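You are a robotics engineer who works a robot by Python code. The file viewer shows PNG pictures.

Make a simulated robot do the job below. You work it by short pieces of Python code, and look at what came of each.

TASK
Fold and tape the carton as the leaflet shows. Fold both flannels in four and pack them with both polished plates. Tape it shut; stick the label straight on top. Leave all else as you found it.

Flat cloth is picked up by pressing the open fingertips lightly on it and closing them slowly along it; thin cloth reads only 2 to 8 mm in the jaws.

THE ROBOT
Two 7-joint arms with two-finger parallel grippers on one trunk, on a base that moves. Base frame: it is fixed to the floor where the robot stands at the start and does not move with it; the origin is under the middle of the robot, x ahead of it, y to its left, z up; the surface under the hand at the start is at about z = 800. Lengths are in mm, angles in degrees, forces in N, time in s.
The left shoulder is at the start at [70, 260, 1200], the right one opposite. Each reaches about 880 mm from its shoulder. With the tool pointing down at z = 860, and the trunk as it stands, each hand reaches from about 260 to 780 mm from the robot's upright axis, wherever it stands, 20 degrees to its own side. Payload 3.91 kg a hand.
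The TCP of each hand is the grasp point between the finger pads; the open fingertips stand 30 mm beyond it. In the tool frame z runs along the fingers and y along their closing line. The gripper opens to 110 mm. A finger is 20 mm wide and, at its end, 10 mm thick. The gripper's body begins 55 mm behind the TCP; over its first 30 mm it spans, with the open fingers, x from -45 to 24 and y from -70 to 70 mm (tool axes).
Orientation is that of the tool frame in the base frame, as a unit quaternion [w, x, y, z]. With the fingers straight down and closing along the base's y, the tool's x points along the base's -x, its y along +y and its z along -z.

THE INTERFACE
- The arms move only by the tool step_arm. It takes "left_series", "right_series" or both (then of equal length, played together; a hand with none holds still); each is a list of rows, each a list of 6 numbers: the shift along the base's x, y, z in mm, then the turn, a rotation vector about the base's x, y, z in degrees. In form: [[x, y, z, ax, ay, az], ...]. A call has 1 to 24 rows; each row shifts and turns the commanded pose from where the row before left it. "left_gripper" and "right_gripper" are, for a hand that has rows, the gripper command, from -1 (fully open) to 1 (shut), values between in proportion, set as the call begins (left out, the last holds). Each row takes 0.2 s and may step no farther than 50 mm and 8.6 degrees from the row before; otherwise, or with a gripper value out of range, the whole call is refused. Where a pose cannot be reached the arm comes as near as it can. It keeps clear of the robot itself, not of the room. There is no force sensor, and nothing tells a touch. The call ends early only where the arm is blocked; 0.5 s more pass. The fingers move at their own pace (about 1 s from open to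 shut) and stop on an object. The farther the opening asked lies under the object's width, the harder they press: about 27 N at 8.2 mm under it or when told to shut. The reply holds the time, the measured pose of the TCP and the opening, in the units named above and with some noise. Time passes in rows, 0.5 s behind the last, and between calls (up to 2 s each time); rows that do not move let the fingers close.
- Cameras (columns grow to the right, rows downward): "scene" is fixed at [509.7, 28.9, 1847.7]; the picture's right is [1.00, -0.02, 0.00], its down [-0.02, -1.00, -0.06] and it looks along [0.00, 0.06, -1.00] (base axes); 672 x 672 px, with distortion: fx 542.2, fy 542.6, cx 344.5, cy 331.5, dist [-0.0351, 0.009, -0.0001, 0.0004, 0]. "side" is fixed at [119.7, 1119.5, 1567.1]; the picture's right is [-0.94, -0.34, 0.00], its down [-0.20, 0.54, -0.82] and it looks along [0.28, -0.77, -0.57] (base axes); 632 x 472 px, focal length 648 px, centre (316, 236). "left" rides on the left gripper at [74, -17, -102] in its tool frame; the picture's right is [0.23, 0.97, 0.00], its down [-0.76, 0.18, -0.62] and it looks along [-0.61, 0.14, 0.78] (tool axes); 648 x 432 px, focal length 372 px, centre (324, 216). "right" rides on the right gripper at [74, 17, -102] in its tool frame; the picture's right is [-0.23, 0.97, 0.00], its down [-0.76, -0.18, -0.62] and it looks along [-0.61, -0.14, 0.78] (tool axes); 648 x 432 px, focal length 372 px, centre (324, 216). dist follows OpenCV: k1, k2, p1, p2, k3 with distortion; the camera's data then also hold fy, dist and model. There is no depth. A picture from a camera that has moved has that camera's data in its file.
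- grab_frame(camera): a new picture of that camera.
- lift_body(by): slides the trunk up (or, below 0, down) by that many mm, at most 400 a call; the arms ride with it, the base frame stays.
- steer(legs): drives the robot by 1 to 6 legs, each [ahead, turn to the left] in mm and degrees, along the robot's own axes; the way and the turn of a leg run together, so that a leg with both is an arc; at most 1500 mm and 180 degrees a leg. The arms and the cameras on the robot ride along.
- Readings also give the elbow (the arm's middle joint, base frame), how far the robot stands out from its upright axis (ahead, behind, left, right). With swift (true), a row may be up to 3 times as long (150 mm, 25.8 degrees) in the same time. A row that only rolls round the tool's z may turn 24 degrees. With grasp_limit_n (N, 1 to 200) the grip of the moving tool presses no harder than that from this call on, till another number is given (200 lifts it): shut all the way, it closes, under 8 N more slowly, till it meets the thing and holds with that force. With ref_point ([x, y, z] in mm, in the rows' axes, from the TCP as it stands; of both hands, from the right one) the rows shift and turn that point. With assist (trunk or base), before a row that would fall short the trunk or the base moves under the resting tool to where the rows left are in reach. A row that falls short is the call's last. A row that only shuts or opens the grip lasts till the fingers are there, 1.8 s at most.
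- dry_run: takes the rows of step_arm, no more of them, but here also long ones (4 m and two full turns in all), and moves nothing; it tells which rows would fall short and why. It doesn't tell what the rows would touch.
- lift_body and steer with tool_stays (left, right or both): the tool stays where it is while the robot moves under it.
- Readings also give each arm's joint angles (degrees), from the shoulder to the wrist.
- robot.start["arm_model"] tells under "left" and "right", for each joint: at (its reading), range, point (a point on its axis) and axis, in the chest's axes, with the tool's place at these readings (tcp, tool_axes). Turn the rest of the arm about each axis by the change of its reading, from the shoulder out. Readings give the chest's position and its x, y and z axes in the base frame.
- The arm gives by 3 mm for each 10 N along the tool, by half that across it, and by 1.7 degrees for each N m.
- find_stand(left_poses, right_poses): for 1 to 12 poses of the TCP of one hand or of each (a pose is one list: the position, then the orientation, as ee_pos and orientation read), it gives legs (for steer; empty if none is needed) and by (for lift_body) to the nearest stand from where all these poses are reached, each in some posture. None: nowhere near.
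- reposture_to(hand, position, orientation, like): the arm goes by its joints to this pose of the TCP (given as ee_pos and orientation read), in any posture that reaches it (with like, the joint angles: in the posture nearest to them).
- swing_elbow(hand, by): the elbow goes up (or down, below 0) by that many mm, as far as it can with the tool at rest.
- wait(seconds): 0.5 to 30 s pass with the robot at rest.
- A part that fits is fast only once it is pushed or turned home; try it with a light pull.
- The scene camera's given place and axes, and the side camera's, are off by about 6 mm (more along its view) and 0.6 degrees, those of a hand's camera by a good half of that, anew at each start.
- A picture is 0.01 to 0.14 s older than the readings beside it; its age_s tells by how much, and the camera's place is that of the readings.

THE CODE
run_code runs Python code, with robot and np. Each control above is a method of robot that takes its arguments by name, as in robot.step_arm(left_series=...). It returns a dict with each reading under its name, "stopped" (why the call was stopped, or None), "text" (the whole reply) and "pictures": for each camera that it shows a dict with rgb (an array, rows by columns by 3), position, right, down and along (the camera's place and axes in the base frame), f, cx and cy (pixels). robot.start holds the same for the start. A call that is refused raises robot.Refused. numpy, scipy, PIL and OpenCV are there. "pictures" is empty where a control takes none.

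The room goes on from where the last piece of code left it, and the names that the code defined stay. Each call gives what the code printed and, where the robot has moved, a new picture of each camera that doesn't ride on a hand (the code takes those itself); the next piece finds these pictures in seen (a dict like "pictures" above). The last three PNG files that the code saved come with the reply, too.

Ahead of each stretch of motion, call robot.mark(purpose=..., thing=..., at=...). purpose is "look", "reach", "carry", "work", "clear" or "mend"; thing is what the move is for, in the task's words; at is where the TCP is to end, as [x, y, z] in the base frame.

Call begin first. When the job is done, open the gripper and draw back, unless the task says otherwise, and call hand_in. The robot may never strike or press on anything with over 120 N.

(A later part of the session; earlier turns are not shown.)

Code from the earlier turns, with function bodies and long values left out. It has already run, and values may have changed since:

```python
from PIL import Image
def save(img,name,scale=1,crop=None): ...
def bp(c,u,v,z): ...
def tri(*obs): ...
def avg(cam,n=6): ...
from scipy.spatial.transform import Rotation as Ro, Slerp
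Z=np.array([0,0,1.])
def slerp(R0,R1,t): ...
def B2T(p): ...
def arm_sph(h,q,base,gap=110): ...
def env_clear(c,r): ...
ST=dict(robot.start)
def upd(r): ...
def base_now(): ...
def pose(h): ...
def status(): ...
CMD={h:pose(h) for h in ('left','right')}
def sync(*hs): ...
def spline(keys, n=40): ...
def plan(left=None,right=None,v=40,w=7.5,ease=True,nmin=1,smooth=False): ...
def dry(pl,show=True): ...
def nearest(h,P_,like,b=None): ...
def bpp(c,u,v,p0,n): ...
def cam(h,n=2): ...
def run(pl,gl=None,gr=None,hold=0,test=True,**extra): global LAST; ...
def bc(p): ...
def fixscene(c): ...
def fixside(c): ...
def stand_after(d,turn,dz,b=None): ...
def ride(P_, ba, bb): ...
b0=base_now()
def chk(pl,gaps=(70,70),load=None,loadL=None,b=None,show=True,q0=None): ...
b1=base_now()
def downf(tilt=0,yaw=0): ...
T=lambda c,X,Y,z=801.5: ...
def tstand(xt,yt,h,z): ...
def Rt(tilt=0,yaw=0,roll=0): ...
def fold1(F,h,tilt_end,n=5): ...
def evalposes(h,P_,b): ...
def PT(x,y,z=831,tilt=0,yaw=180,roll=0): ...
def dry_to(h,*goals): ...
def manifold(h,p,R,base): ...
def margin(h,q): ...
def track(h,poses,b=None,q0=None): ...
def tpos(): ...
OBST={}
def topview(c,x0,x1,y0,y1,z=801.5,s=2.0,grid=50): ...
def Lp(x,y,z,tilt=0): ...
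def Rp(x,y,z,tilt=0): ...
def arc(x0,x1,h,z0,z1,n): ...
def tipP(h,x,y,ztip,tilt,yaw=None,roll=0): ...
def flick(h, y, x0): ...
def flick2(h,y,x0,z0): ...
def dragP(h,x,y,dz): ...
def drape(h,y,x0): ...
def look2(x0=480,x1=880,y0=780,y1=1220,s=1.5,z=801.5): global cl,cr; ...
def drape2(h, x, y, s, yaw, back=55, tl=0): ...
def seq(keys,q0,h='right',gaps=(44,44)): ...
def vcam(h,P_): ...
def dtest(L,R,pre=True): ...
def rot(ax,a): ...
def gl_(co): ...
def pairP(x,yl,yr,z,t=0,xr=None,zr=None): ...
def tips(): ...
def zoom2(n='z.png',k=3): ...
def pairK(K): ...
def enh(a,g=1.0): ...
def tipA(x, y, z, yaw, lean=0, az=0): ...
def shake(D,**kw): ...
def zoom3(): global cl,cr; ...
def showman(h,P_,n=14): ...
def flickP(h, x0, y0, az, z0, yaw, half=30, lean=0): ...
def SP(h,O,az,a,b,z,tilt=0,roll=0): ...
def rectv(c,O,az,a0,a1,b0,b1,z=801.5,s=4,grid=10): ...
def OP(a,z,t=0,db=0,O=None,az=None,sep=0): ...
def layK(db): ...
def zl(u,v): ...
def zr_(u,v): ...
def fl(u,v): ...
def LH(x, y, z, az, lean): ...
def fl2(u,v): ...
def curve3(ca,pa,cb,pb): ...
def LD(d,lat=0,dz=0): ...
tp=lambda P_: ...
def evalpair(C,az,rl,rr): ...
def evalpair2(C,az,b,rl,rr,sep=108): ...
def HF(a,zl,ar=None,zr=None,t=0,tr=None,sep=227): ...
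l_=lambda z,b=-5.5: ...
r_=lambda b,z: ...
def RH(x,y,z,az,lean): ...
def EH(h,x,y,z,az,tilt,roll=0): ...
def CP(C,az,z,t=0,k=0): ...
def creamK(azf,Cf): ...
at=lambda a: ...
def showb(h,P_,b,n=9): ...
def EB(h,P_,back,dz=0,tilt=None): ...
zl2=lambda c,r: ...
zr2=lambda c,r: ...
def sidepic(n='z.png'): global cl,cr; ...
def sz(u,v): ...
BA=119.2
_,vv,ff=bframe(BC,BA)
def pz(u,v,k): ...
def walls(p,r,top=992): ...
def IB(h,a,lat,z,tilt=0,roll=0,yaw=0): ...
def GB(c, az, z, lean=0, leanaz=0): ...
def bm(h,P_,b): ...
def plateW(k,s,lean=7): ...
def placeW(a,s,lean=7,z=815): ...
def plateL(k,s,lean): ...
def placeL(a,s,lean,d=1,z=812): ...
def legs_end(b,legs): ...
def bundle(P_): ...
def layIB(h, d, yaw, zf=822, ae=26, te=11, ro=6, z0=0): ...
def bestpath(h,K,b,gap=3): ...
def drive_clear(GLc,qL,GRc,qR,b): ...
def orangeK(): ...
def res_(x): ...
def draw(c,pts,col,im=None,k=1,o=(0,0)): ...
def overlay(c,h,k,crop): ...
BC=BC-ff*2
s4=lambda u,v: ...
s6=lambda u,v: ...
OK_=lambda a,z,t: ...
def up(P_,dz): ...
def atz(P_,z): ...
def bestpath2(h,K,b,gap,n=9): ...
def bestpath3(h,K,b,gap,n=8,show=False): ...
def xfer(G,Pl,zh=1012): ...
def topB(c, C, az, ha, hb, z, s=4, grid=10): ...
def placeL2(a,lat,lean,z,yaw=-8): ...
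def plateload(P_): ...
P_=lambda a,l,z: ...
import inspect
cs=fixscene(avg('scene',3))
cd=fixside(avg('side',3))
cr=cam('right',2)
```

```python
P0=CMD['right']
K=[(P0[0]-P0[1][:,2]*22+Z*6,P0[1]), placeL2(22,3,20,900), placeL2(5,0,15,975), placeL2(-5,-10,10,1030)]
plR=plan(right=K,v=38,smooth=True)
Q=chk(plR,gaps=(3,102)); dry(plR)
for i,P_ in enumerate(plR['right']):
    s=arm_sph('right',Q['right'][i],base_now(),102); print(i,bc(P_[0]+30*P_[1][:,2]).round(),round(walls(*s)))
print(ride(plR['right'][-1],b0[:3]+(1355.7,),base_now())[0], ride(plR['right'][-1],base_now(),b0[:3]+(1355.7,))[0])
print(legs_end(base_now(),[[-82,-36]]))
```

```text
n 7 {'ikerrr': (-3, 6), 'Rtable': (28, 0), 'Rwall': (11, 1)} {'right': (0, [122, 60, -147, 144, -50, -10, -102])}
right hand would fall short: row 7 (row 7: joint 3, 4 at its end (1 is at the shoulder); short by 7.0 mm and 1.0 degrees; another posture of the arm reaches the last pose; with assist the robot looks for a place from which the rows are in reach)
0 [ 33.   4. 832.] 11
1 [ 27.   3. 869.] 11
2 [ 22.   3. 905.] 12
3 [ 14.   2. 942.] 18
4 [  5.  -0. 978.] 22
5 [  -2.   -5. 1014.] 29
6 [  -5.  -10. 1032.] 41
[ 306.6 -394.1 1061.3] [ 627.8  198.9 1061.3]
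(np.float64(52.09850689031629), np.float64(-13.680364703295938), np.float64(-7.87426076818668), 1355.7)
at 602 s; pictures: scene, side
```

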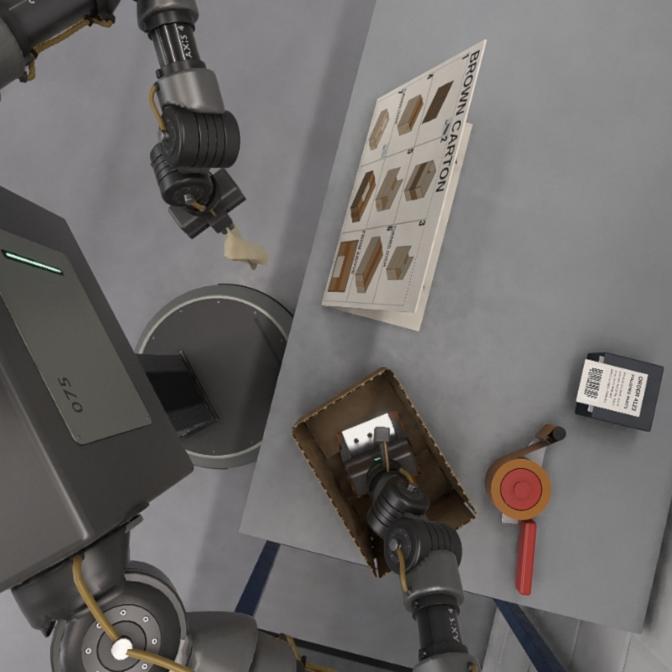

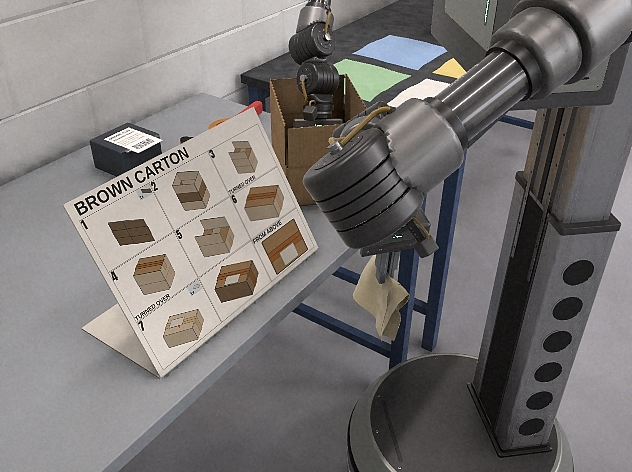

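```python
bN=base_now(); bB=legs_end(bN,[[-82,-36]])
for (a,lat,lean,yaw) in [(15,0,25,-8),(25,10,32,-8),(20,25,35,-15),(30,30,40,-20),(10,40,30,-20),(40,20,45,-20)]:
    K=[(P0[0]-P0[1][:,2]*22+Z*6,P0[1]), placeL2(24,3,24,900), placeL2((22+a)/2,lat*0.2,(25+lean)/2,980,-8), placeL2(a,lat,lean,1030,yaw)]
    plR=plan(right=K,v=38,smooth=True)
    print(a,lat,lean,yaw); Q=chk(plR,gaps=(3,102))
    q=Q['right'][-1]
    print('   ride',[round(walls(*arm_sph('right',q,stand_after(-82*u,-36*u,0,bN),102))) for u in np.linspace(0,1,9)])
```

```text
15 0 25 -8
n 7 {'Rtable': (28, 0), 'Rwall': (11, 2)} {'right': (4, [97, 78, -114, 140, -55, -1, -115])}
   ride [48, 39, 51, 46, 40, 63, 101, 143, 187]
25 10 32 -8
n 7 {'Rtable': (27, 0), 'Rwall': (10, 2)} {'right': (8, [94, 80, -113, 136, -48, 3, -121])}
   ride [44, 40, 45, 53, 39, 55, 89, 131, 174]
20 25 35 -15
n 7 {'Rtable': (28, 0), 'Rwall': (10, 1)} {'right': (9, [93, 83, -113, 135, -44, 2, -119])}
   ride [40, 44, 40, 58, 40, 50, 84, 126, 171]
30 30 40 -20
n 8 {'Rtable': (26, 0), 'Rwall': (10, 1)} {'right': (9, [89, 85, -114, 135, -36, 1, -119])}
   ride [40, 48, 40, 52, 41, 48, 80, 121, 166]
10 40 30 -20
n 8 {'Rtable': (26, 0), 'Rwall': (10, 1)} {'right': (9, [95, 80, -113, 135, -48, -2, -111])}
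   ride [39, 50, 39, 49, 41, 46, 80, 124, 170]
40 20 45 -20
n 8 {'Rtable': (27, 0), 'Rwall': (10, 1)} {'right': (8, [85, 87, -115, 136, -29, 2, -123])}
   ride [43, 44, 41, 57, 40, 51, 84, 125, 168]
at 602 s; pictures: none, as the robot has not moved
```

```python
K=[(P0[0]-P0[1][:,2]*22+Z*6,P0[1]), placeL2(24,3,24,900), placeL2(21,5,30,980,-8), placeL2(20,25,35,1024,-15)]
plR=plan(right=K,v=38,smooth=True); Q=chk(plR,gaps=(3,102)); r=dry(plR)
if 'every row is in reach' in r['text']:
    robot.mark(purpose='clear',thing='polished plate',at=K[-1][0].tolist())
    run({'right':[P0]},gr=102,test=False)
    if ST['right_finger_gap']>97: run(plR)
status()
cr=cam('right',2); save(cr,'r.png',1.5)
```

```text
n 7 {'Rtable': (27, 0), 'Rwall': (10, 1)} {'right': (10, [92, 82, -114, 134, -43, 2, -120])}
every row is in reach
err {'right': ([-0.3, -0.9, 0.0], 0.4, 101.5)}
right joints allow a turn about the tool's z of: [310.0, -40.0]
err {'right': ([0.0, -0.4, -0.3], 0.3, 101.5)}
right joints allow a turn about the tool's z of: [290.0, -50.0]
left [299.  282.1 904.3] z [0.07, -0.1, -0.99] x [-0.58, 0.8, -0.13] gap 3.2 q [67, 28, -112, 132, -70, -40, 107]
right [ 584.1 -123.  1054. ] z [-0.14, 0.55, -0.82] x [-0.2, 0.8, 0.57] gap 101.5 q [92, 82, -114, 135, -43, 1, -120]
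base [132.0, 0.4, 28.1, 1355.8] t 604.8
at 605 s; pictures: scene, side, r.png
```

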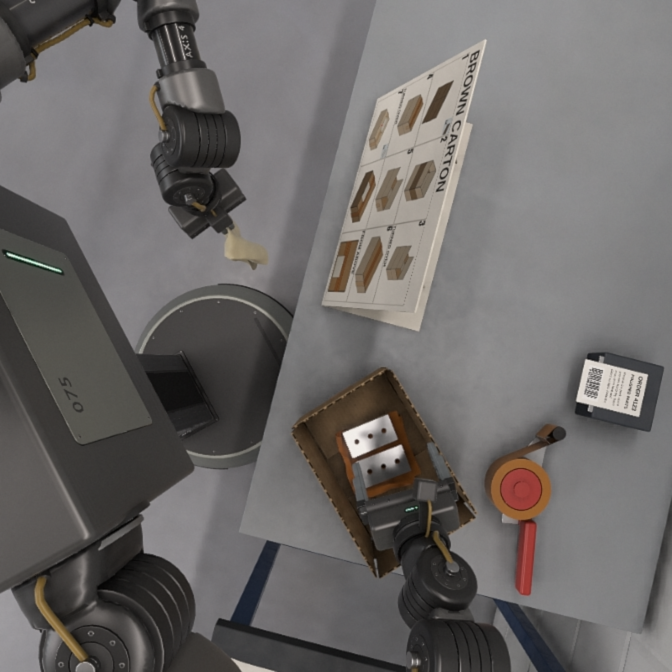

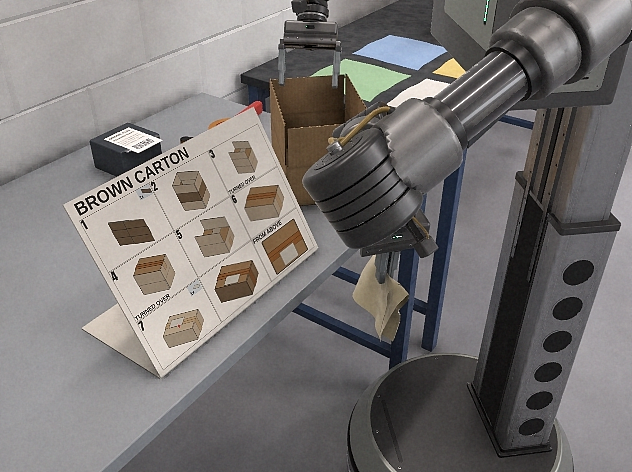

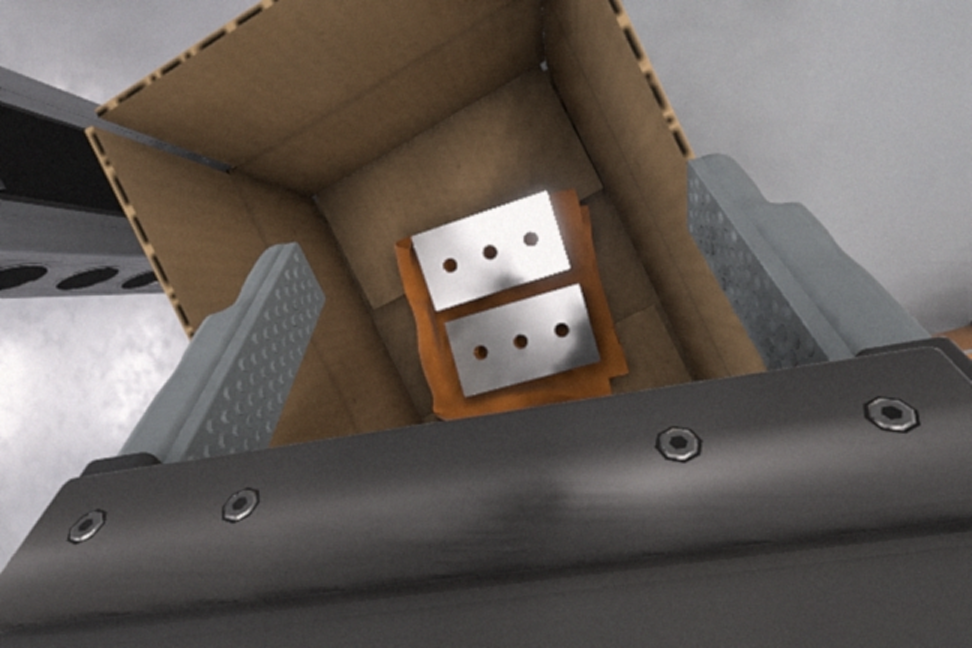

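```python
bN=base_now()
for u in np.linspace(0,1,7):
    b_=stand_after(-82*u,-36*u,0,bN)
    sR=arm_sph('right',np.array(ST['right_joint angles']),b_,102); sL=arm_sph('left',np.array(ST['left_joint angles']),b_,3)
    g=bundle(ride(CMD['left'],bN,b_))
    print(round(u,2),round(walls(*sR)),{k:round(v) for k,v in env_clear(*sR).items()},round(walls(*sL)),{k:round(v) for k,v in env_clear(*sL).items()},{k:round(v) for k,v in env_clear(*g).items()})
```

```text
0.0 35 {'table': 225, 'table2': 418, 'leaflet': 192} 320 {'table': 155, 'table2': 701, 'leaflet': 197} {'table': 86, 'table2': 681, 'leaflet': 134}
0.17 35 {'table': 225, 'table2': 377, 'leaflet': 248} 295 {'table': 135, 'table2': 680, 'leaflet': 176} {'table': 106, 'table2': 706, 'leaflet': 155}
0.33 46 {'table': 225, 'table2': 343, 'leaflet': 304} 262 {'table': 119, 'table2': 659, 'leaflet': 158} {'table': 129, 'table2': 730, 'leaflet': 177}
0.5 34 {'table': 225, 'table2': 314, 'leaflet': 360} 228 {'table': 106, 'table2': 637, 'leaflet': 142} {'table': 153, 'table2': 753, 'leaflet': 202}
0.67 56 {'table': 225, 'table2': 289, 'leaflet': 415} 195 {'table': 96, 'table2': 614, 'leaflet': 129} {'table': 180, 'table2': 773, 'leaflet': 228}
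0.83 110 {'table': 226, 'table2': 261, 'leaflet': 468} 163 {'table': 88, 'table2': 590, 'leaflet': 119} {'table': 207, 'table2': 792, 'leaflet': 256}
1.0 170 {'table': 232, 'table2': 236, 'leaflet': 519} 132 {'table': 84, 'table2': 567, 'leaflet': 117} {'table': 236, 'table2': 809, 'leaflet': 285}
at 605 s; pictures: none, as the robot has not moved
```

```python
cl_=[min(env_clear(*bundle(ride(CMD['left'],stand_after(-82*u,-36*u,0,bN),bN))).values()) for u in np.linspace(0,1,7)]
print(np.round(cl_))
if min(cl_)>15:
    robot.mark(purpose='carry',thing='cream flannel',at=ride(CMD['left'],bB,bN)[0].tolist())
    r=upd(robot.steer(legs=[[-82,-36]])); sync('left','right'); print(r['text'][:300]); status()
```

```text
[86. 68. 53. 40. 31. 25. 21.]
t: 607.5
left_ee_pos: [353.3, 115.1, 904.8]
left_orientation: [0.043, 0.705, 0.706, -0.046]
left_finger_gap: 3.2
left_joint angles: [66.8, 28.0, -112.3, 132.1, -70.2, -39.5, 107.0]
left_elbow: [491.0, 342.0, 1208.0]
right_ee_pos: [345.3, -380.1, 1054.2]
right_orientation: [-0.169, 0.791, 0.532, 0.25
left [353.3 115.1 904.8] z [-0.0, -0.13, -0.99] x [-0.0, 0.99, -0.13] gap 3.2 q [67, 28, -112, 132, -70, -40, 107]
right [ 345.3 -380.1 1054.2] z [0.22, 0.53, -0.82] x [0.31, 0.76, 0.58] gap 101.5 q [92, 83, -114, 135, -42, 2, -120]
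base [52.4, -14.5, -7.9, 1355.9] t 607.5
at 608 s; pictures: scene, side
```

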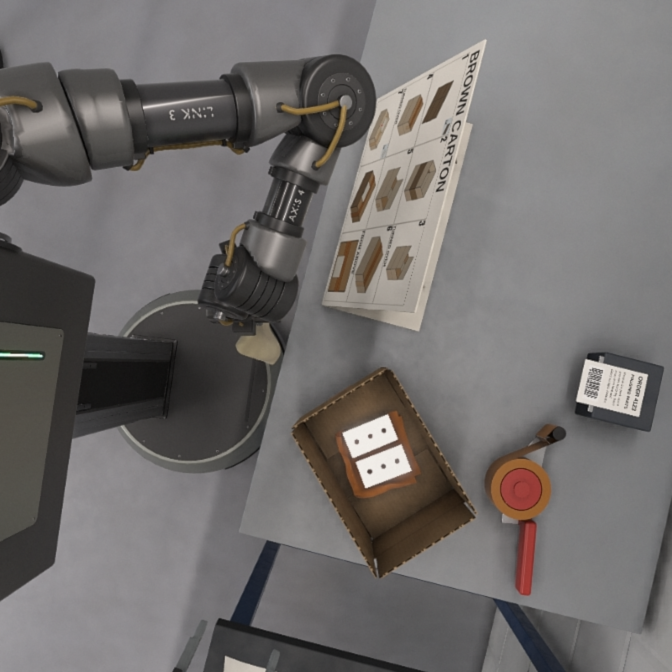

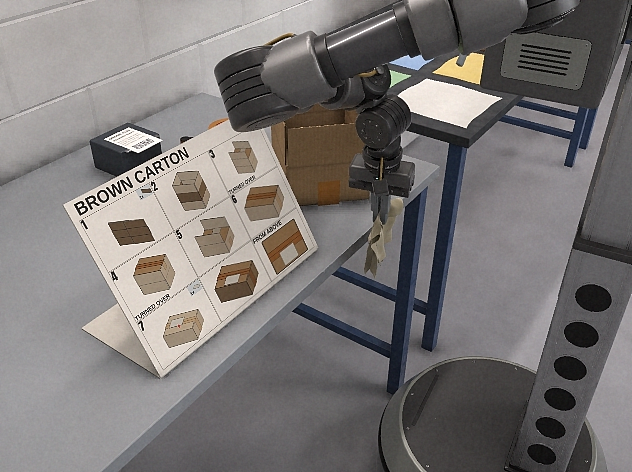

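```python
cs=fixscene(avg('scene',6)); cd=fixside(avg('side',6)); cl=cam('left',3)
Image.fromarray(topB(cs,BC,BA,150,110,822,s=3)).save('t.png')
save(cd,'d.png',5,crop=(330,150,440,300))
save(cl,'l.png',1.5)
```

```text
at 608 s; pictures: t.png, d.png, l.png
```

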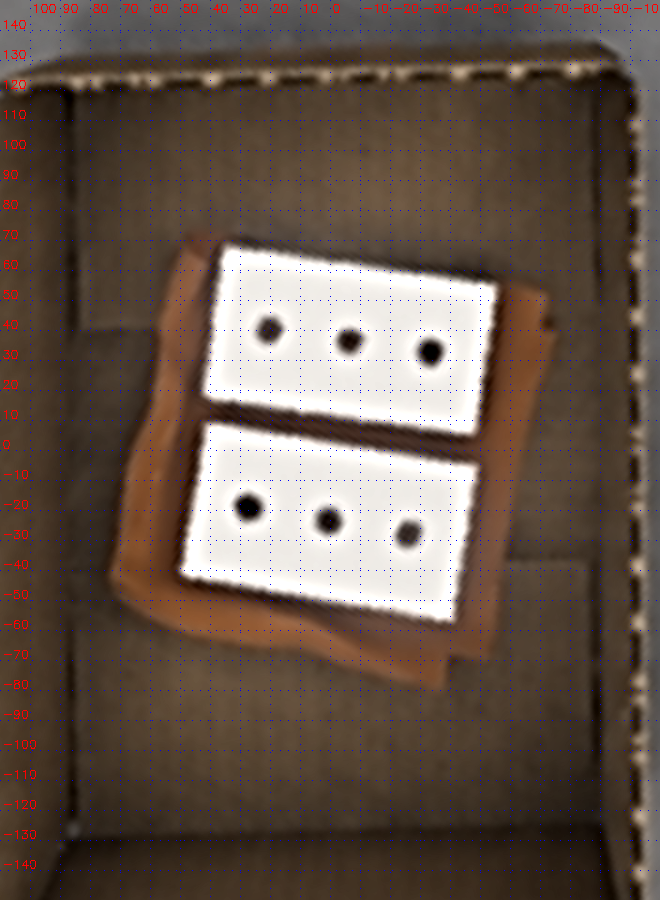

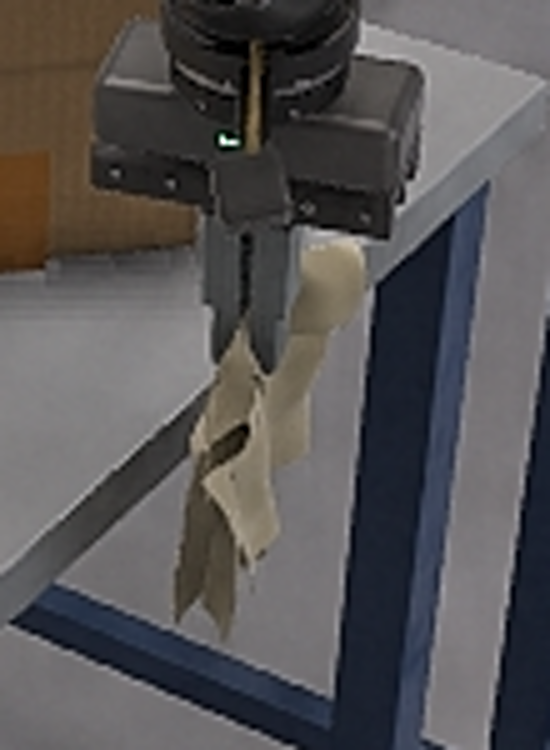

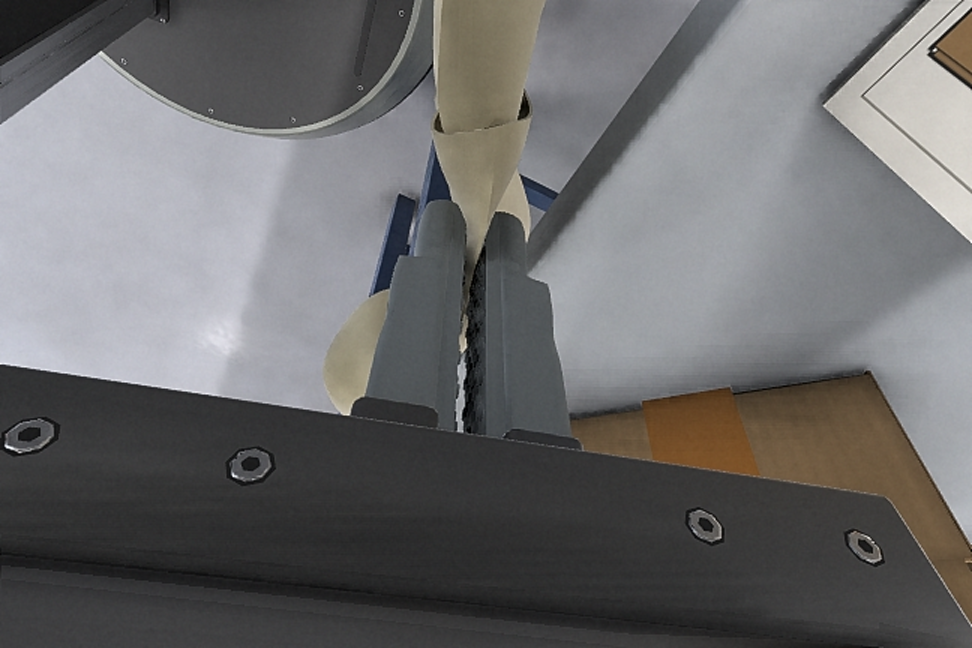

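```python
PL=pose('left'); tipL=PL[0]+30*PL[1][:,2]; print(tipL)
for nm,(u1,v1),(u2,v2) in [('tube top',(330+335/5,150+245/5),(241,348))]:
    pass
save(cs,'s.png',6,crop=(195,270,315,390))
```

```text
[353.2 111.3 875. ]
at 608 s; pictures: s.png
```

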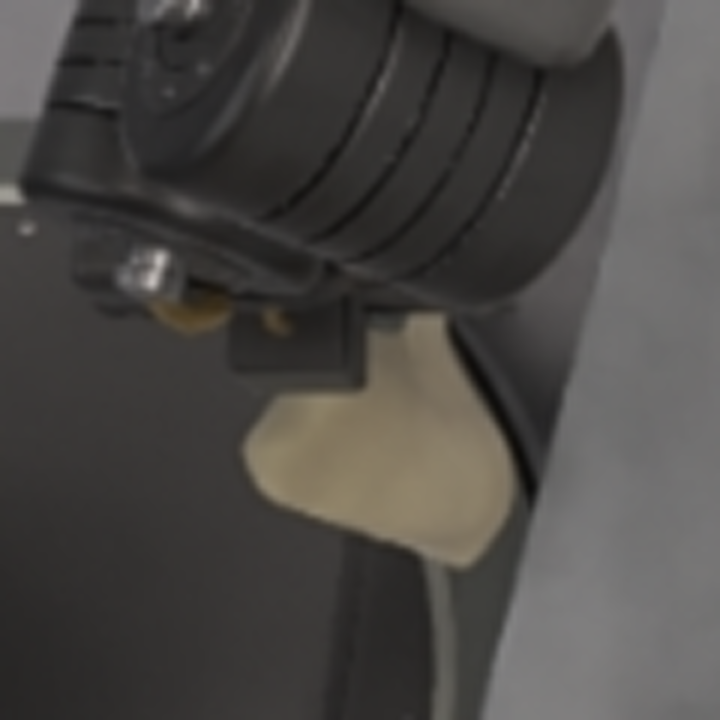

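```python
S_=lambda u,v:(cs,195+u/6,270+v/6); D_=lambda u,v:(cd,330+u/5,150+v/5)
for nm,a_,b_ in [('tube top',S_(255,455),D_(350,265)),('low far',S_(460,560),D_(275,462))]:
    p,e=tri(a_,b_); print(nm,(p-tipL).round(),e)
for nm,(u,v),x in [('cam side upper',(205,475),360),('cam side low',(250,590),345),('low',(225,640),358),('low2',(178,622),372)]:
    p=bpp(cd,330+u/5,150+v/5,np.array([x,0,0]),np.array([1,0,0.])); print(nm,(p-tipL).round())
for z in (780,820,860): print(z,(bp(*S_(460,565),z)-tipL).round())
def layC(lat=0,roll=7.5,yaw=0):
    K=[(-58,1125,24),(-68,1030,22),(-74,954,20),(-40,931,18),(-8,905,16),(16,877,14),(28,853,13),(34,839,12)]
    return [IB('left',a,lat,z,t,roll,yaw) for a,z,t in K]
for lat in (0,5):
  for roll in (4,7.5):
    for yaw in (0,-5):
        K=layC(lat,roll,yaw); q0=nearest('left',K[0],np.array(ST['left_joint angles']),base_now())
        if q0 is None: print(lat,roll,yaw,'none'); continue
        Q,E=track('left',K,base_now(),q0)
        print(lat,roll,yaw,np.round(q0),E.max().round(1),[round(walls(*arm_sph('left',q,base_now(),8))) for q in Q],margin('left',Q).round())
```

```text
tube top [-26. -43.  18.] [0.8, 0.8]
low far [  10.  -76. -108.] [5.1, 5.1]
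cam side upper [  7.  39. -35.]
cam side low [  -8.   12. -106.]
low [   5.   -7. -150.]
low2 [  19.   18. -125.]
780 [ 16. -76. -95.]
820 [ 22. -76. -55.]
860 [ 28. -76. -15.]
0 4 0 [ 103.   -2. -101.   88.  -63.   -5.   39.] 0.0 [147, 63, 39, 39, 22, 3, -1, -1] [21. 17. 14. 17. 19. 20. 21. 20.]
0 4 -5 [ 103.   -1. -102.   88.  -60.   -2.   34.] 0.0 [147, 63, 39, 42, 20, -1, -5, -5] [22. 18. 14. 17. 19. 20. 21. 20.]
0 7.5 0 [ 104.   -4. -102.   88.  -64.   -8.   42.] 0.0 [147, 63, 39, 32, 26, 12, 6, 1] [19. 15. 12. 15. 17. 18. 19. 18.]
0 7.5 -5 [ 103.   -3. -102.   89.  -63.   -6.   36.] 0.0 [147, 63, 39, 39, 27, 8, 3, -1] [20. 17. 13. 16. 18. 19. 20. 19.]
5 4 0 [ 102.   -2. -100.   87.  -63.   -5.   38.] 0.0 [147, 63, 39, 42, 20, -1, -6, -6] [21. 18. 14. 17. 20. 21. 21. 21.]
5 4 -5 [ 103.   -1. -102.   87.  -60.   -3.   33.] 0.0 [147, 63, 39, 41, 18, -5, -10, -10] [22. 18. 14. 18. 20. 21. 21. 21.]
5 7.5 0 [ 103.   -3. -101.   88.  -65.   -8.   41.] 0.0 [147, 63, 39, 37, 27, 8, 2, 1] [19. 16. 12. 15. 18. 19. 19. 19.]
5 7.5 -5 [ 104.   -2. -103.   89.  -61.   -5.   36.] 0.0 [147, 63, 39, 43, 25, 4, -2, -1] [21. 17. 13. 16. 18. 19. 19. 19.]
at 608 s; pictures: none, as the robot has not moved
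```

```python
Pp=IB('left',-50,0,1135,22,7.5,0); print(Pp[1][:,2]@ff,Pp[1][:,2]@vv,Pp[1][:,0]@ff,Pp[1][:,0][2], B2T(Pp[0]))
def bundle(P_):
    t=P_[0]+30*P_[1][:,2]; xh=P_[1][:,0].copy(); xh[2]=0; xh/=np.linalg.norm(xh)
    return np.array([t+xh*s-Z*d for s in (-60,0,50) for d in (0,50,104)]),np.full(9,18.)
PL=CMD['left']
def mid(u,dp): 
    return (PL[0]+(Pp[0]-PL[0])*np.array([u[0],u[0],u[1]])+np.array(dp),slerp(PL[1],Pp[1],u[2]))
for K in ([mid((0.05,0.35,0.15),(0,-15,0)),mid((0.3,0.85,0.45),(0,0,0)),mid((0.62,1.03,0.75),(0,0,0)),Pp],
          [mid((0.1,0.35,0.15),(0,-10,0)),mid((0.35,0.88,0.45),(0,0,0)),mid((0.65,1.03,0.75),(0,0,0)),Pp]):
    plL=plan(left=K,v=34,smooth=True)
    Q=chk(plL,gaps=(8,102),loadL=bundle); dry(plL)
    print(margin('left',Q['left']).round())
```

```text
0.13052619222005157 -0.37140178207895425 0.9914448613738107 0.1210217780245129 [ 607.8  -16.7 1162.6]
n 17 {'ikerrl': (-2, 4), 'loadltable': (21, 1), 'loadlwall': (8, 8)} {'left': (0, [127, -15, -135, 94, -27, 9, 61])}
left hand would fall short: row 6 (row 6: joint 3, 4 at its end (1 is at the shoulder); short by 34.0 mm and 4.0 degrees; another posture of the arm reaches the last pose; with assist the robot looks for a place from which the rows are in reach)
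[ 9.  5.  1.  0.  0.  0.  1.  3.  6. 10. 12. 12. 13. 13. 11.  9.  8.]
n 17 {'loadltable': (14, 1), 'loadlwall': (2, 8)} {'left': (0, [106, -4, -102, 89, -66, -4, 43])}
every row is in reach
[10.  6.  4.  2.  1.  0.  1.  3.  7.  8.  9.  9. 11. 12. 14. 17. 18.]
at 608 s; pictures: scene, side
```

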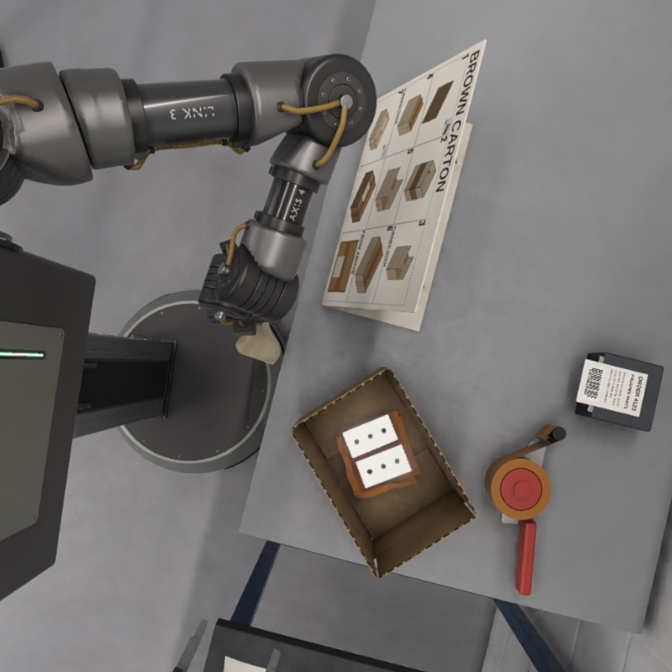

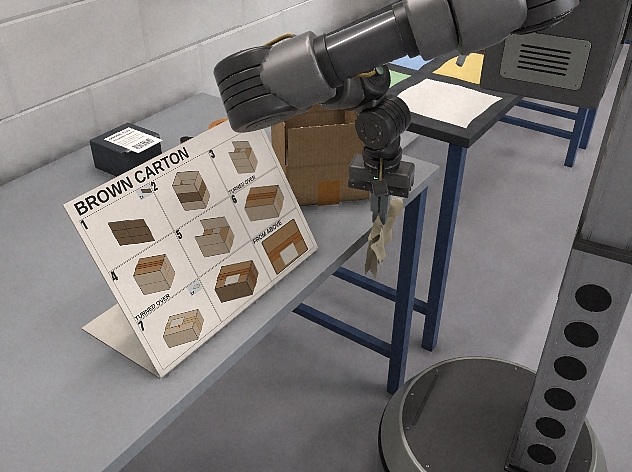

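```python
from scipy.optimize import least_squares
bN=base_now(); q0L=np.array(ST['left_joint angles'],float)
Pp=IB('left',-45,0,1138,22,7.5,0)
def mk(x):
    K=[]
    for i,(u,dp) in enumerate([((0.08,0.35,0.2),(0,-10,0)),((0.33,0.88,0.5),(0,0,0)),((0.65,1.03,0.8),(0,0,0))]):
        p=PL[0]+(Pp[0]-PL[0])*np.array([u[0],u[0],u[1]])+np.array(dp)+x[6*i:6*i+3]
        R=Ro.from_rotvec(np.radians(x[6*i+3:6*i+6])*0.3).as_matrix()@slerp(PL[1],Pp[1],u[2]); K.append((p,R))
    return K+[Pp]
def f(x):
    P_=spline([PL]+mk(x),14)[1:]
    Q,E=track('left',P_,bN,q0L); m=margin('left',Q); out=[x*0.06,E*2,np.maximum(0,8-m)*3]
    c=[]
    for i,p_ in enumerate(P_):
        g=bundle(p_); e=env_clear(*g); c+=[max(0,22-walls(*g)),max(0,20-e['table']),max(0,40-e['leaflet']),max(0,np.degrees(np.arccos(-p_[1][2,2]))-26)*3]
    return np.concatenate(out+[c])
import time; t0=time.time()
print(len(spline([PL]+mk(np.zeros(18)),14)))
sol=least_squares(f,np.zeros(18),diff_step=None,x_scale=20,max_nfev=12,jac=lambda x:np.array([(f(x+e*2)-f0)/2 for f0 in [f(x)] for e in np.eye(18)]).T)
print(time.time()-t0,sol.x.round())
KC=mk(sol.x); plL=plan(left=KC,v=34,smooth=True); Q=chk(plL,gaps=(8,102),loadL=bundle); dry(plL); print(margin('left',Q['left']).round()); print([round(np.degrees(np.arccos(-p_[1][2,2]))) for p_ in plL['left']])
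```

```text
14
3.006268262863159 [  3. -14.  -3.  14.  30. -11.  20.   9.  11.  11.  33. -13.  -7.   3.   9.  -4.   1.  -2.]
n 17 {'loadltable': (18, 1), 'loadlwall': (22, 9)} {'left': (8, [105, -3, -101, 90, -67, -5, 43])}
every row is in reach
[11. 10.  9.  8.  8.  8.  8.  9.  9.  9.  9.  9. 10. 12. 14. 16. 17.]
[7, 6, 6, 6, 6, 5, 5, 6, 6, 9, 14, 18, 20, 21, 22, 23, 23]
at 608 s; pictures: scene, side
```

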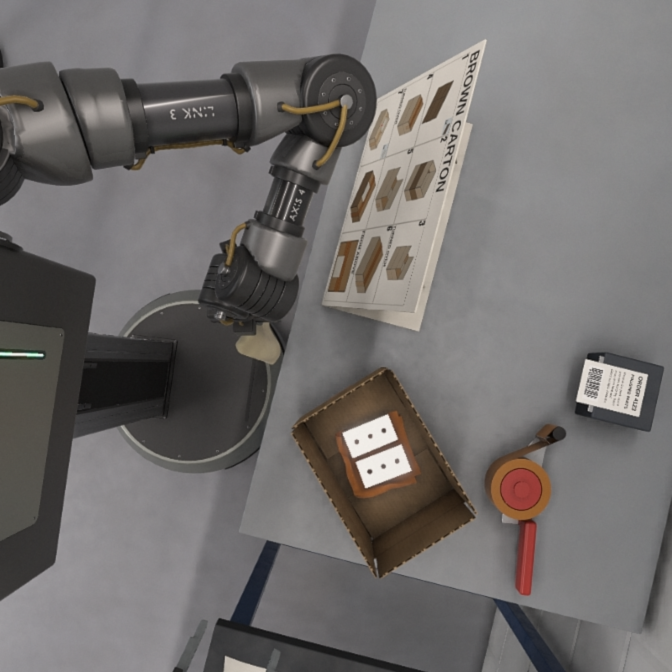

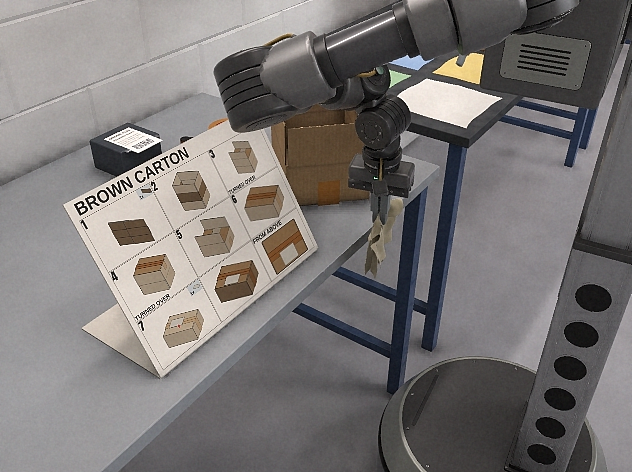

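```python
robot.mark(purpose='carry',thing='cream flannel',at=IB('left',34,0,839,7,7.5)[0].tolist())
ok=run(plL); status()
cs=fixscene(avg('scene',4)); cd=fixside(avg('side',4)); cl=cam('left',2); cr=cam('right',2)
save(cd,'d.png',4,crop=(230,0,420,170)); save(cs,'s.png',3,crop=(270,340,500,600)); save(cl,'l.png',1.5)
```

```text
err {'left': ([0.3, -0.0, -0.2], 0.1, 3.2)}
left joints allow a turn about the tool's z of: [220.0, -130.0]
left [ 581.2 -167.1 1165.4] z [0.29, -0.26, -0.92] x [0.84, 0.53, 0.12] gap 3.2 q [109, -4, -106, 91, -62, -2, 45]
right [ 345.9 -380.  1054.2] z [0.22, 0.53, -0.82] x [0.31, 0.76, 0.58] gap 101.5 q [92, 83, -114, 135, -42, 2, -120]
base [53.0, -14.3, -7.8, 1355.6] t 611.9
at 612 s; pictures: scene, side, d.png, s.png, l.png
```

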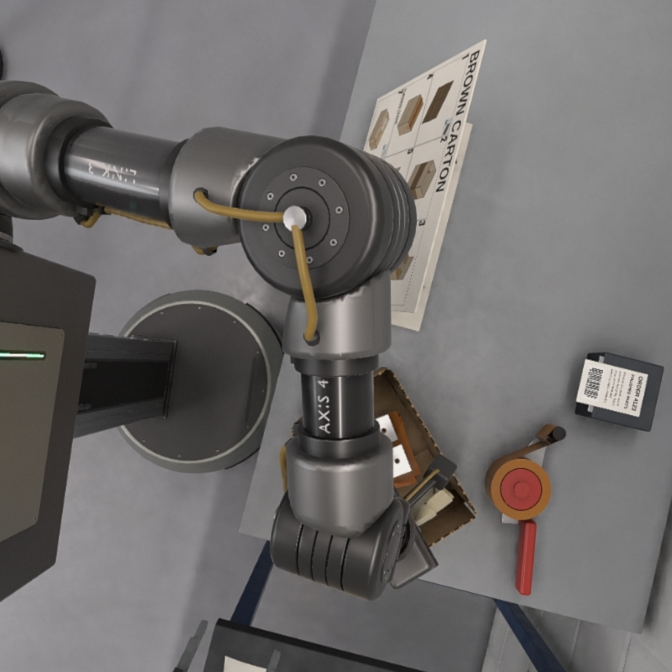

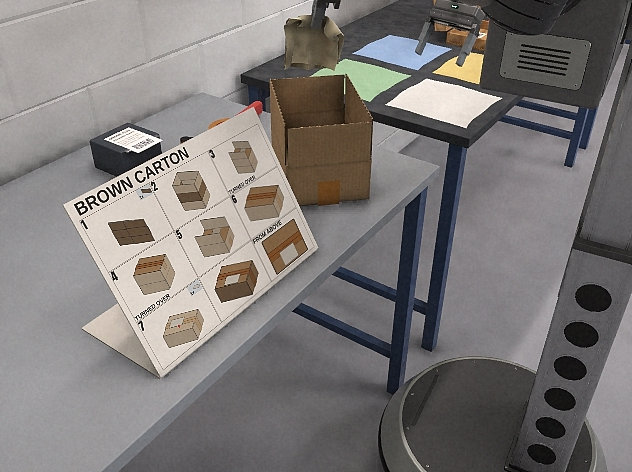

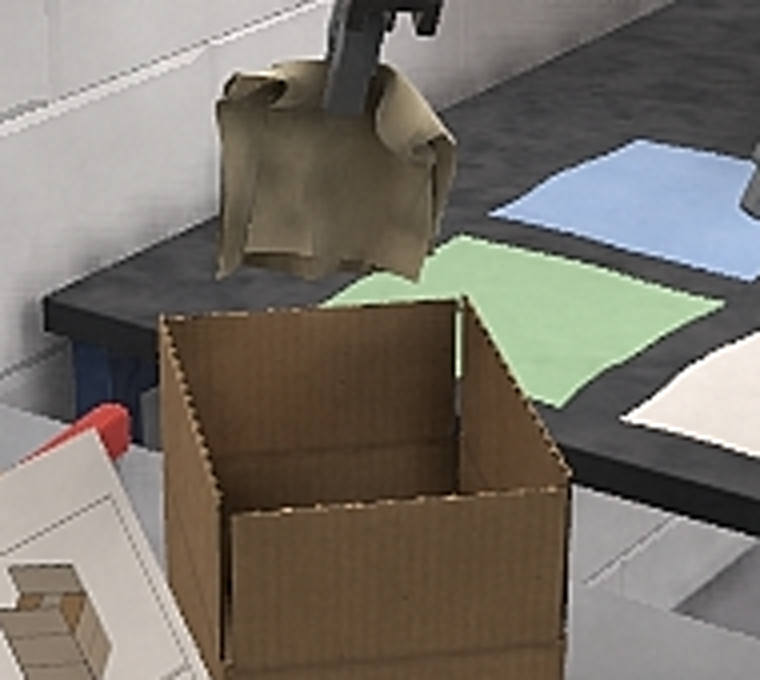

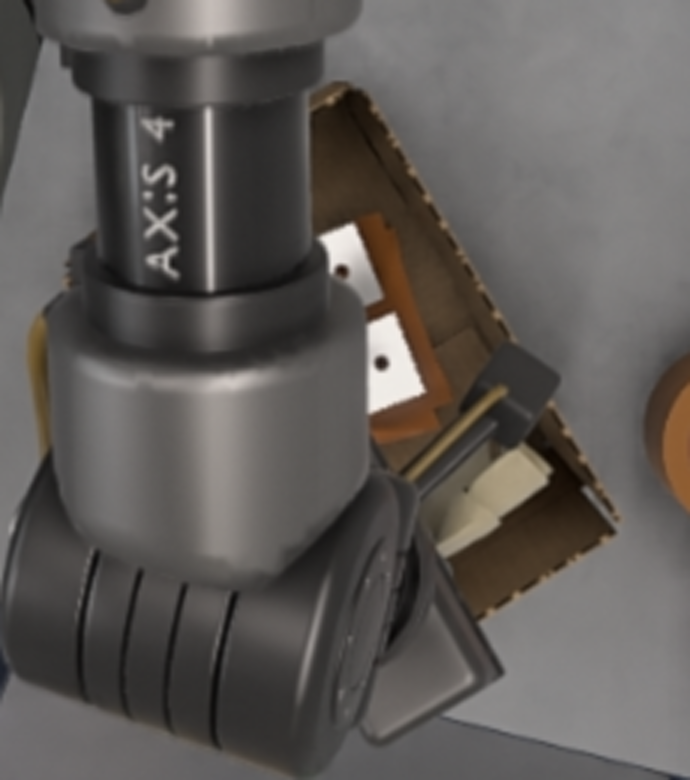

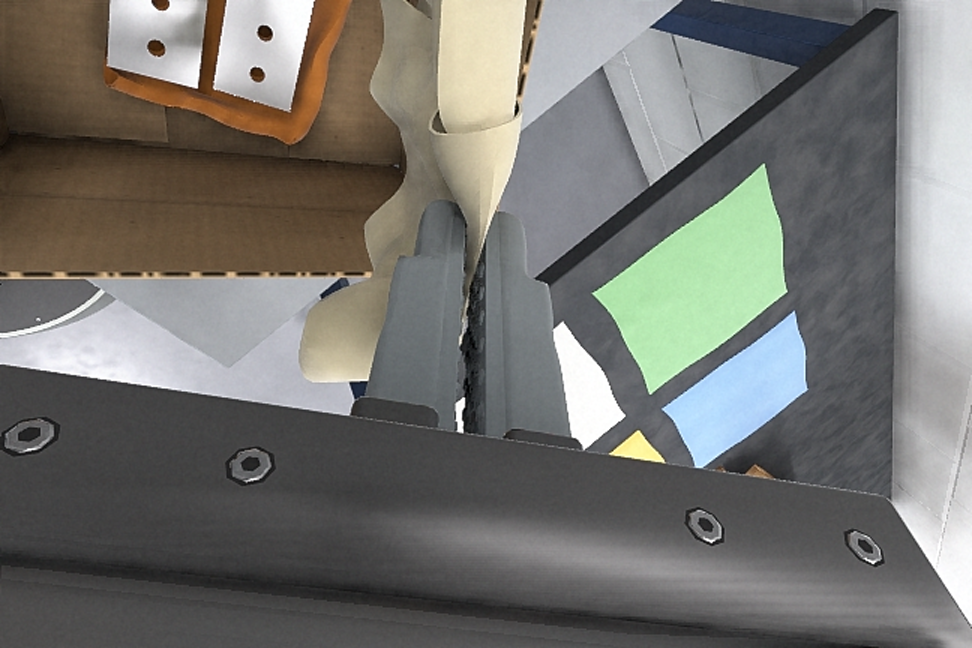

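```python
PLn=pose('left'); tipL=PLn[0]+30*PLn[1][:,2]; print(bc(tipL))
D_=lambda u,v:(cd,230+u/4,v/4)
for nm,uv in [('tip',(343,113)),('top l',(220,100)),('top r',(455,145)),('low l',(218,278)),('low r',(420,280)),('lowmid',(320,277))]:
    for da in (0,-20):
        p=bpp(*D_(*uv),tipL+vv*da,vv); print(nm,da,bc(p).round(),end='  ')
    print()
S_=lambda u,v:(cs,270+u/3,340+v/3)
for uv in [(552,472),(527,445)]:
    for z in (1035,1130): print(uv,bc(bp(*S_(*uv),z)).round(),end=' ')
    print()
p,e=tri(S_(552,472),D_(218,278)); print(bc(p),e)
```

```text
[ -45.2    0.2 1137.8]
tip 0 [ -45.   -1. 1129.]  tip -20 [ -65.   -5. 1123.]  
top l 0 [ -45.   64. 1140.]  top l -20 [ -65.   62. 1133.]  
top r 0 [ -45.  -63. 1109.]  top r -20 [ -65.  -67. 1103.]  
low l 0 [ -45.   68. 1043.]  low l -20 [ -65.   65. 1035.]  
low r 0 [ -45.  -45. 1035.]  low r -20 [ -65.  -49. 1027.]  
lowmid 0 [ -45.   11. 1040.]  lowmid -20 [ -65.    8. 1032.]  
(552, 472) [ -74.   74. 1035.] (552, 472) [ -44.   69. 1130.] 
(527, 445) [ -56.   70. 1035.] (527, 445) [ -29.   66. 1130.] 
[ -73.5   69.  1032.6] [4.8, 4.8]
at 612 s; pictures: none, as the robot has not moved
```

```python
print(bc(bp(*S_(343,85),992)).round(), bc(bp(*S_(615,530),992)).round())
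lat=-6; ya=-3
KD=[IB('left',a,l,z,t,7.5,y) for a,l,z,t,y in [(-50,-1,1112,22,0),(-55,-3,1072,22,-1),(-60,-4,1030,21.5,-1.5),(-64,-5,988,21,-2),(-63,lat,950,20,ya),(-38,lat,923,18,ya),(-8,lat,899,16,ya),(16,lat,874,13,ya),(28,lat,852,10,ya),(33,lat,839,7.5,ya)]]
KRel=[IB('left',a,lat,z,t,7.5,ya) for a,z,t in [(34,839,7),(37,839.5,5.5),(41,841,3.5),(44,843,2)]]
KUp=[IB('left',a,l,z,t,7.5,ya) for a,l,z,t in [(46,lat,862,1),(46,lat,900,1),(46,lat,945,2),(46,lat,990,5),(46,lat,1025,8)]]
Q,E=track('left',KD+KRel+KUp,base_now()); g=[8]*len(KD)+[42]*(len(KRel)+len(KUp))
print([round(walls(*arm_sph('left',q,base_now(),g_))) for q,g_ in zip(Q,g)],margin('left',Q).round())
dry({'left':KD+KRel+KUp});
```

```text
[137.  84. 992.] [-128.   88.  992.]
[139, 103, 69, 49, 40, 27, 23, 14, 9, 9, 9, 8, 8, 8, 7, 10, 39, 47, 57] [18. 17. 15. 14. 12. 14. 16. 16. 15. 14. 14. 13. 12. 12. 12. 13. 15. 15. 14.]
every row is in reach
at 612 s; pictures: scene, side
```

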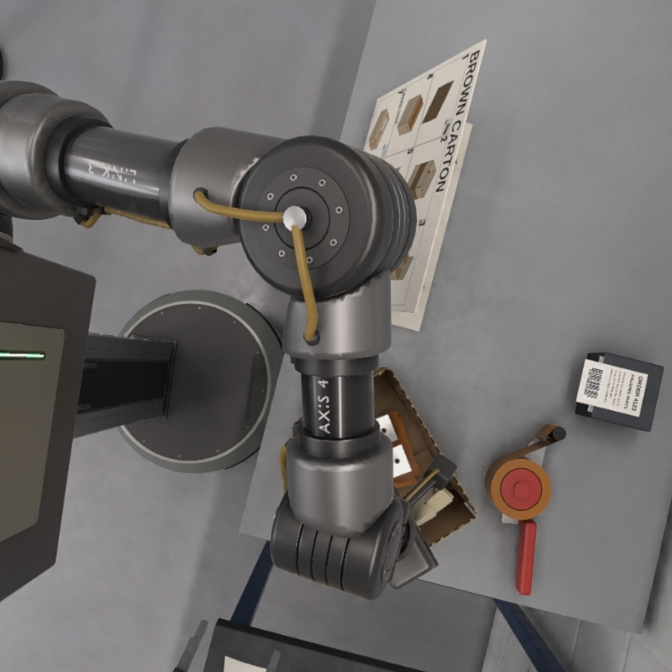

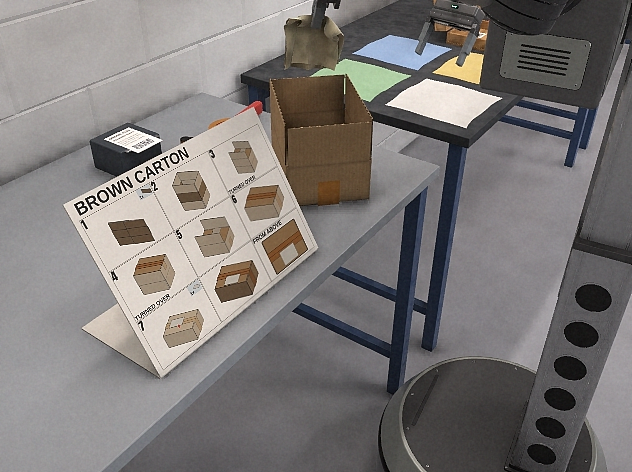

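```python
robot.mark(purpose='carry',thing='cream flannel',at=KD[-1][0].tolist())
ok=run({'left':KD}); status()
cl=cam('left',2); save(cl,'l.png',1.5)
```

```text
err {'left': ([0.3, 0.8, -0.6], 0.2, 3.2)}
left joints allow a turn about the tool's z of: [210.0, -220.0]
left [ 541.5 -107.2  867.9] z [0.17, -0.06, -0.98] x [0.88, 0.46, 0.13] gap 3.2 q [77, -9, -123, 74, -54, -14, 29]
right [ 345.8 -379.8 1054.1] z [0.22, 0.53, -0.82] x [0.31, 0.76, 0.57] gap 101.5 q [92, 82, -114, 134, -42, 1, -120]
base [53.0, -14.1, -7.8, 1356.8] t 615.0
at 615 s; pictures: scene, side, l.png
```

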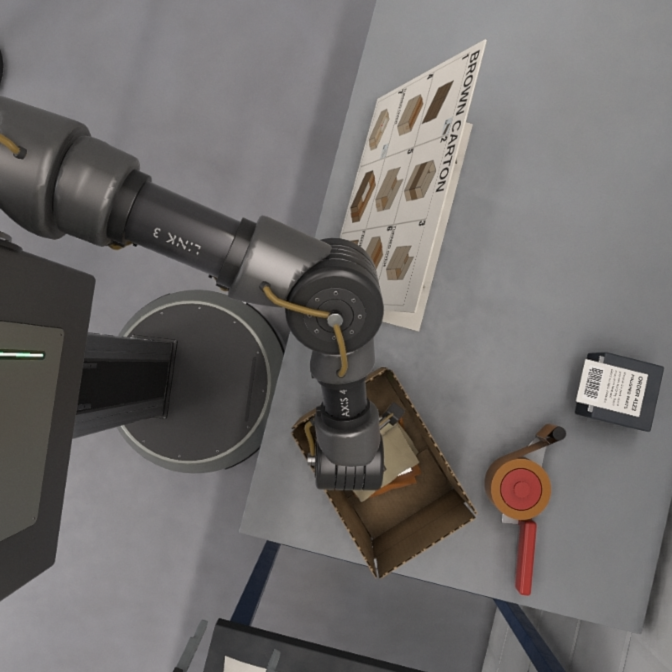

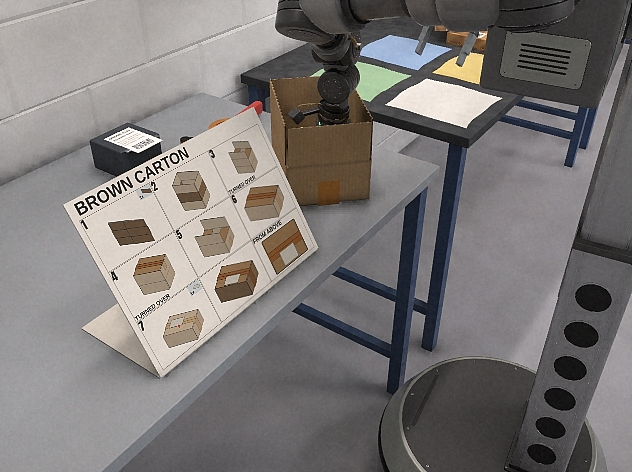

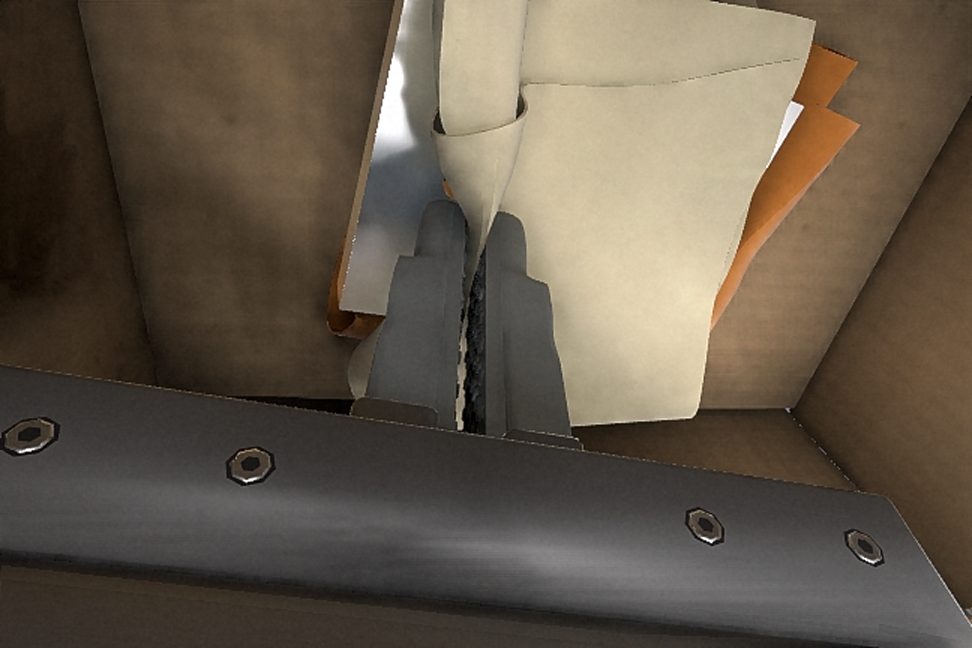

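```python
robot.mark(purpose='clear',thing='cream flannel',at=KUp[-1][0].tolist())
ok=run({'left':KRel},gl=42,grasp_limit_n=200)
cl0=cam('left',1)
if ok and ST['left_finger_gap']>35: ok=run({'left':KUp})
status()
cl=cam('left',2); Image.fromarray(np.hstack([cl0['rgb'],cl['rgb']])).save('l.png')
Image.fromarray(topB(cl,BC,BA,150,110,828,s=3)).save('t.png')
```

```text
err {'left': ([0.6, 0.7, -0.4], 0.3, 42.4)}
left joints allow a turn about the tool's z of: [210.0, -160.0]
err {'left': ([1.3, -0.1, -0.4], 0.2, 42.4)}
left joints allow a turn about the tool's z of: [230.0, -130.0]
left [ 536.1  -96.5 1054.1] z [0.18, -0.06, -0.98] x [0.88, 0.45, 0.13] gap 42.4 q [97, -2, -108, 97, -70, -6, 44]
right [ 346.3 -380.1 1054. ] z [0.22, 0.53, -0.82] x [0.31, 0.76, 0.57] gap 101.5 q [90, 83, -112, 135, -43, 2, -120]
base [53.6, -14.4, -7.8, 1355.8] t 617.6
at 618 s; pictures: scene, side, l.png, t.png
```

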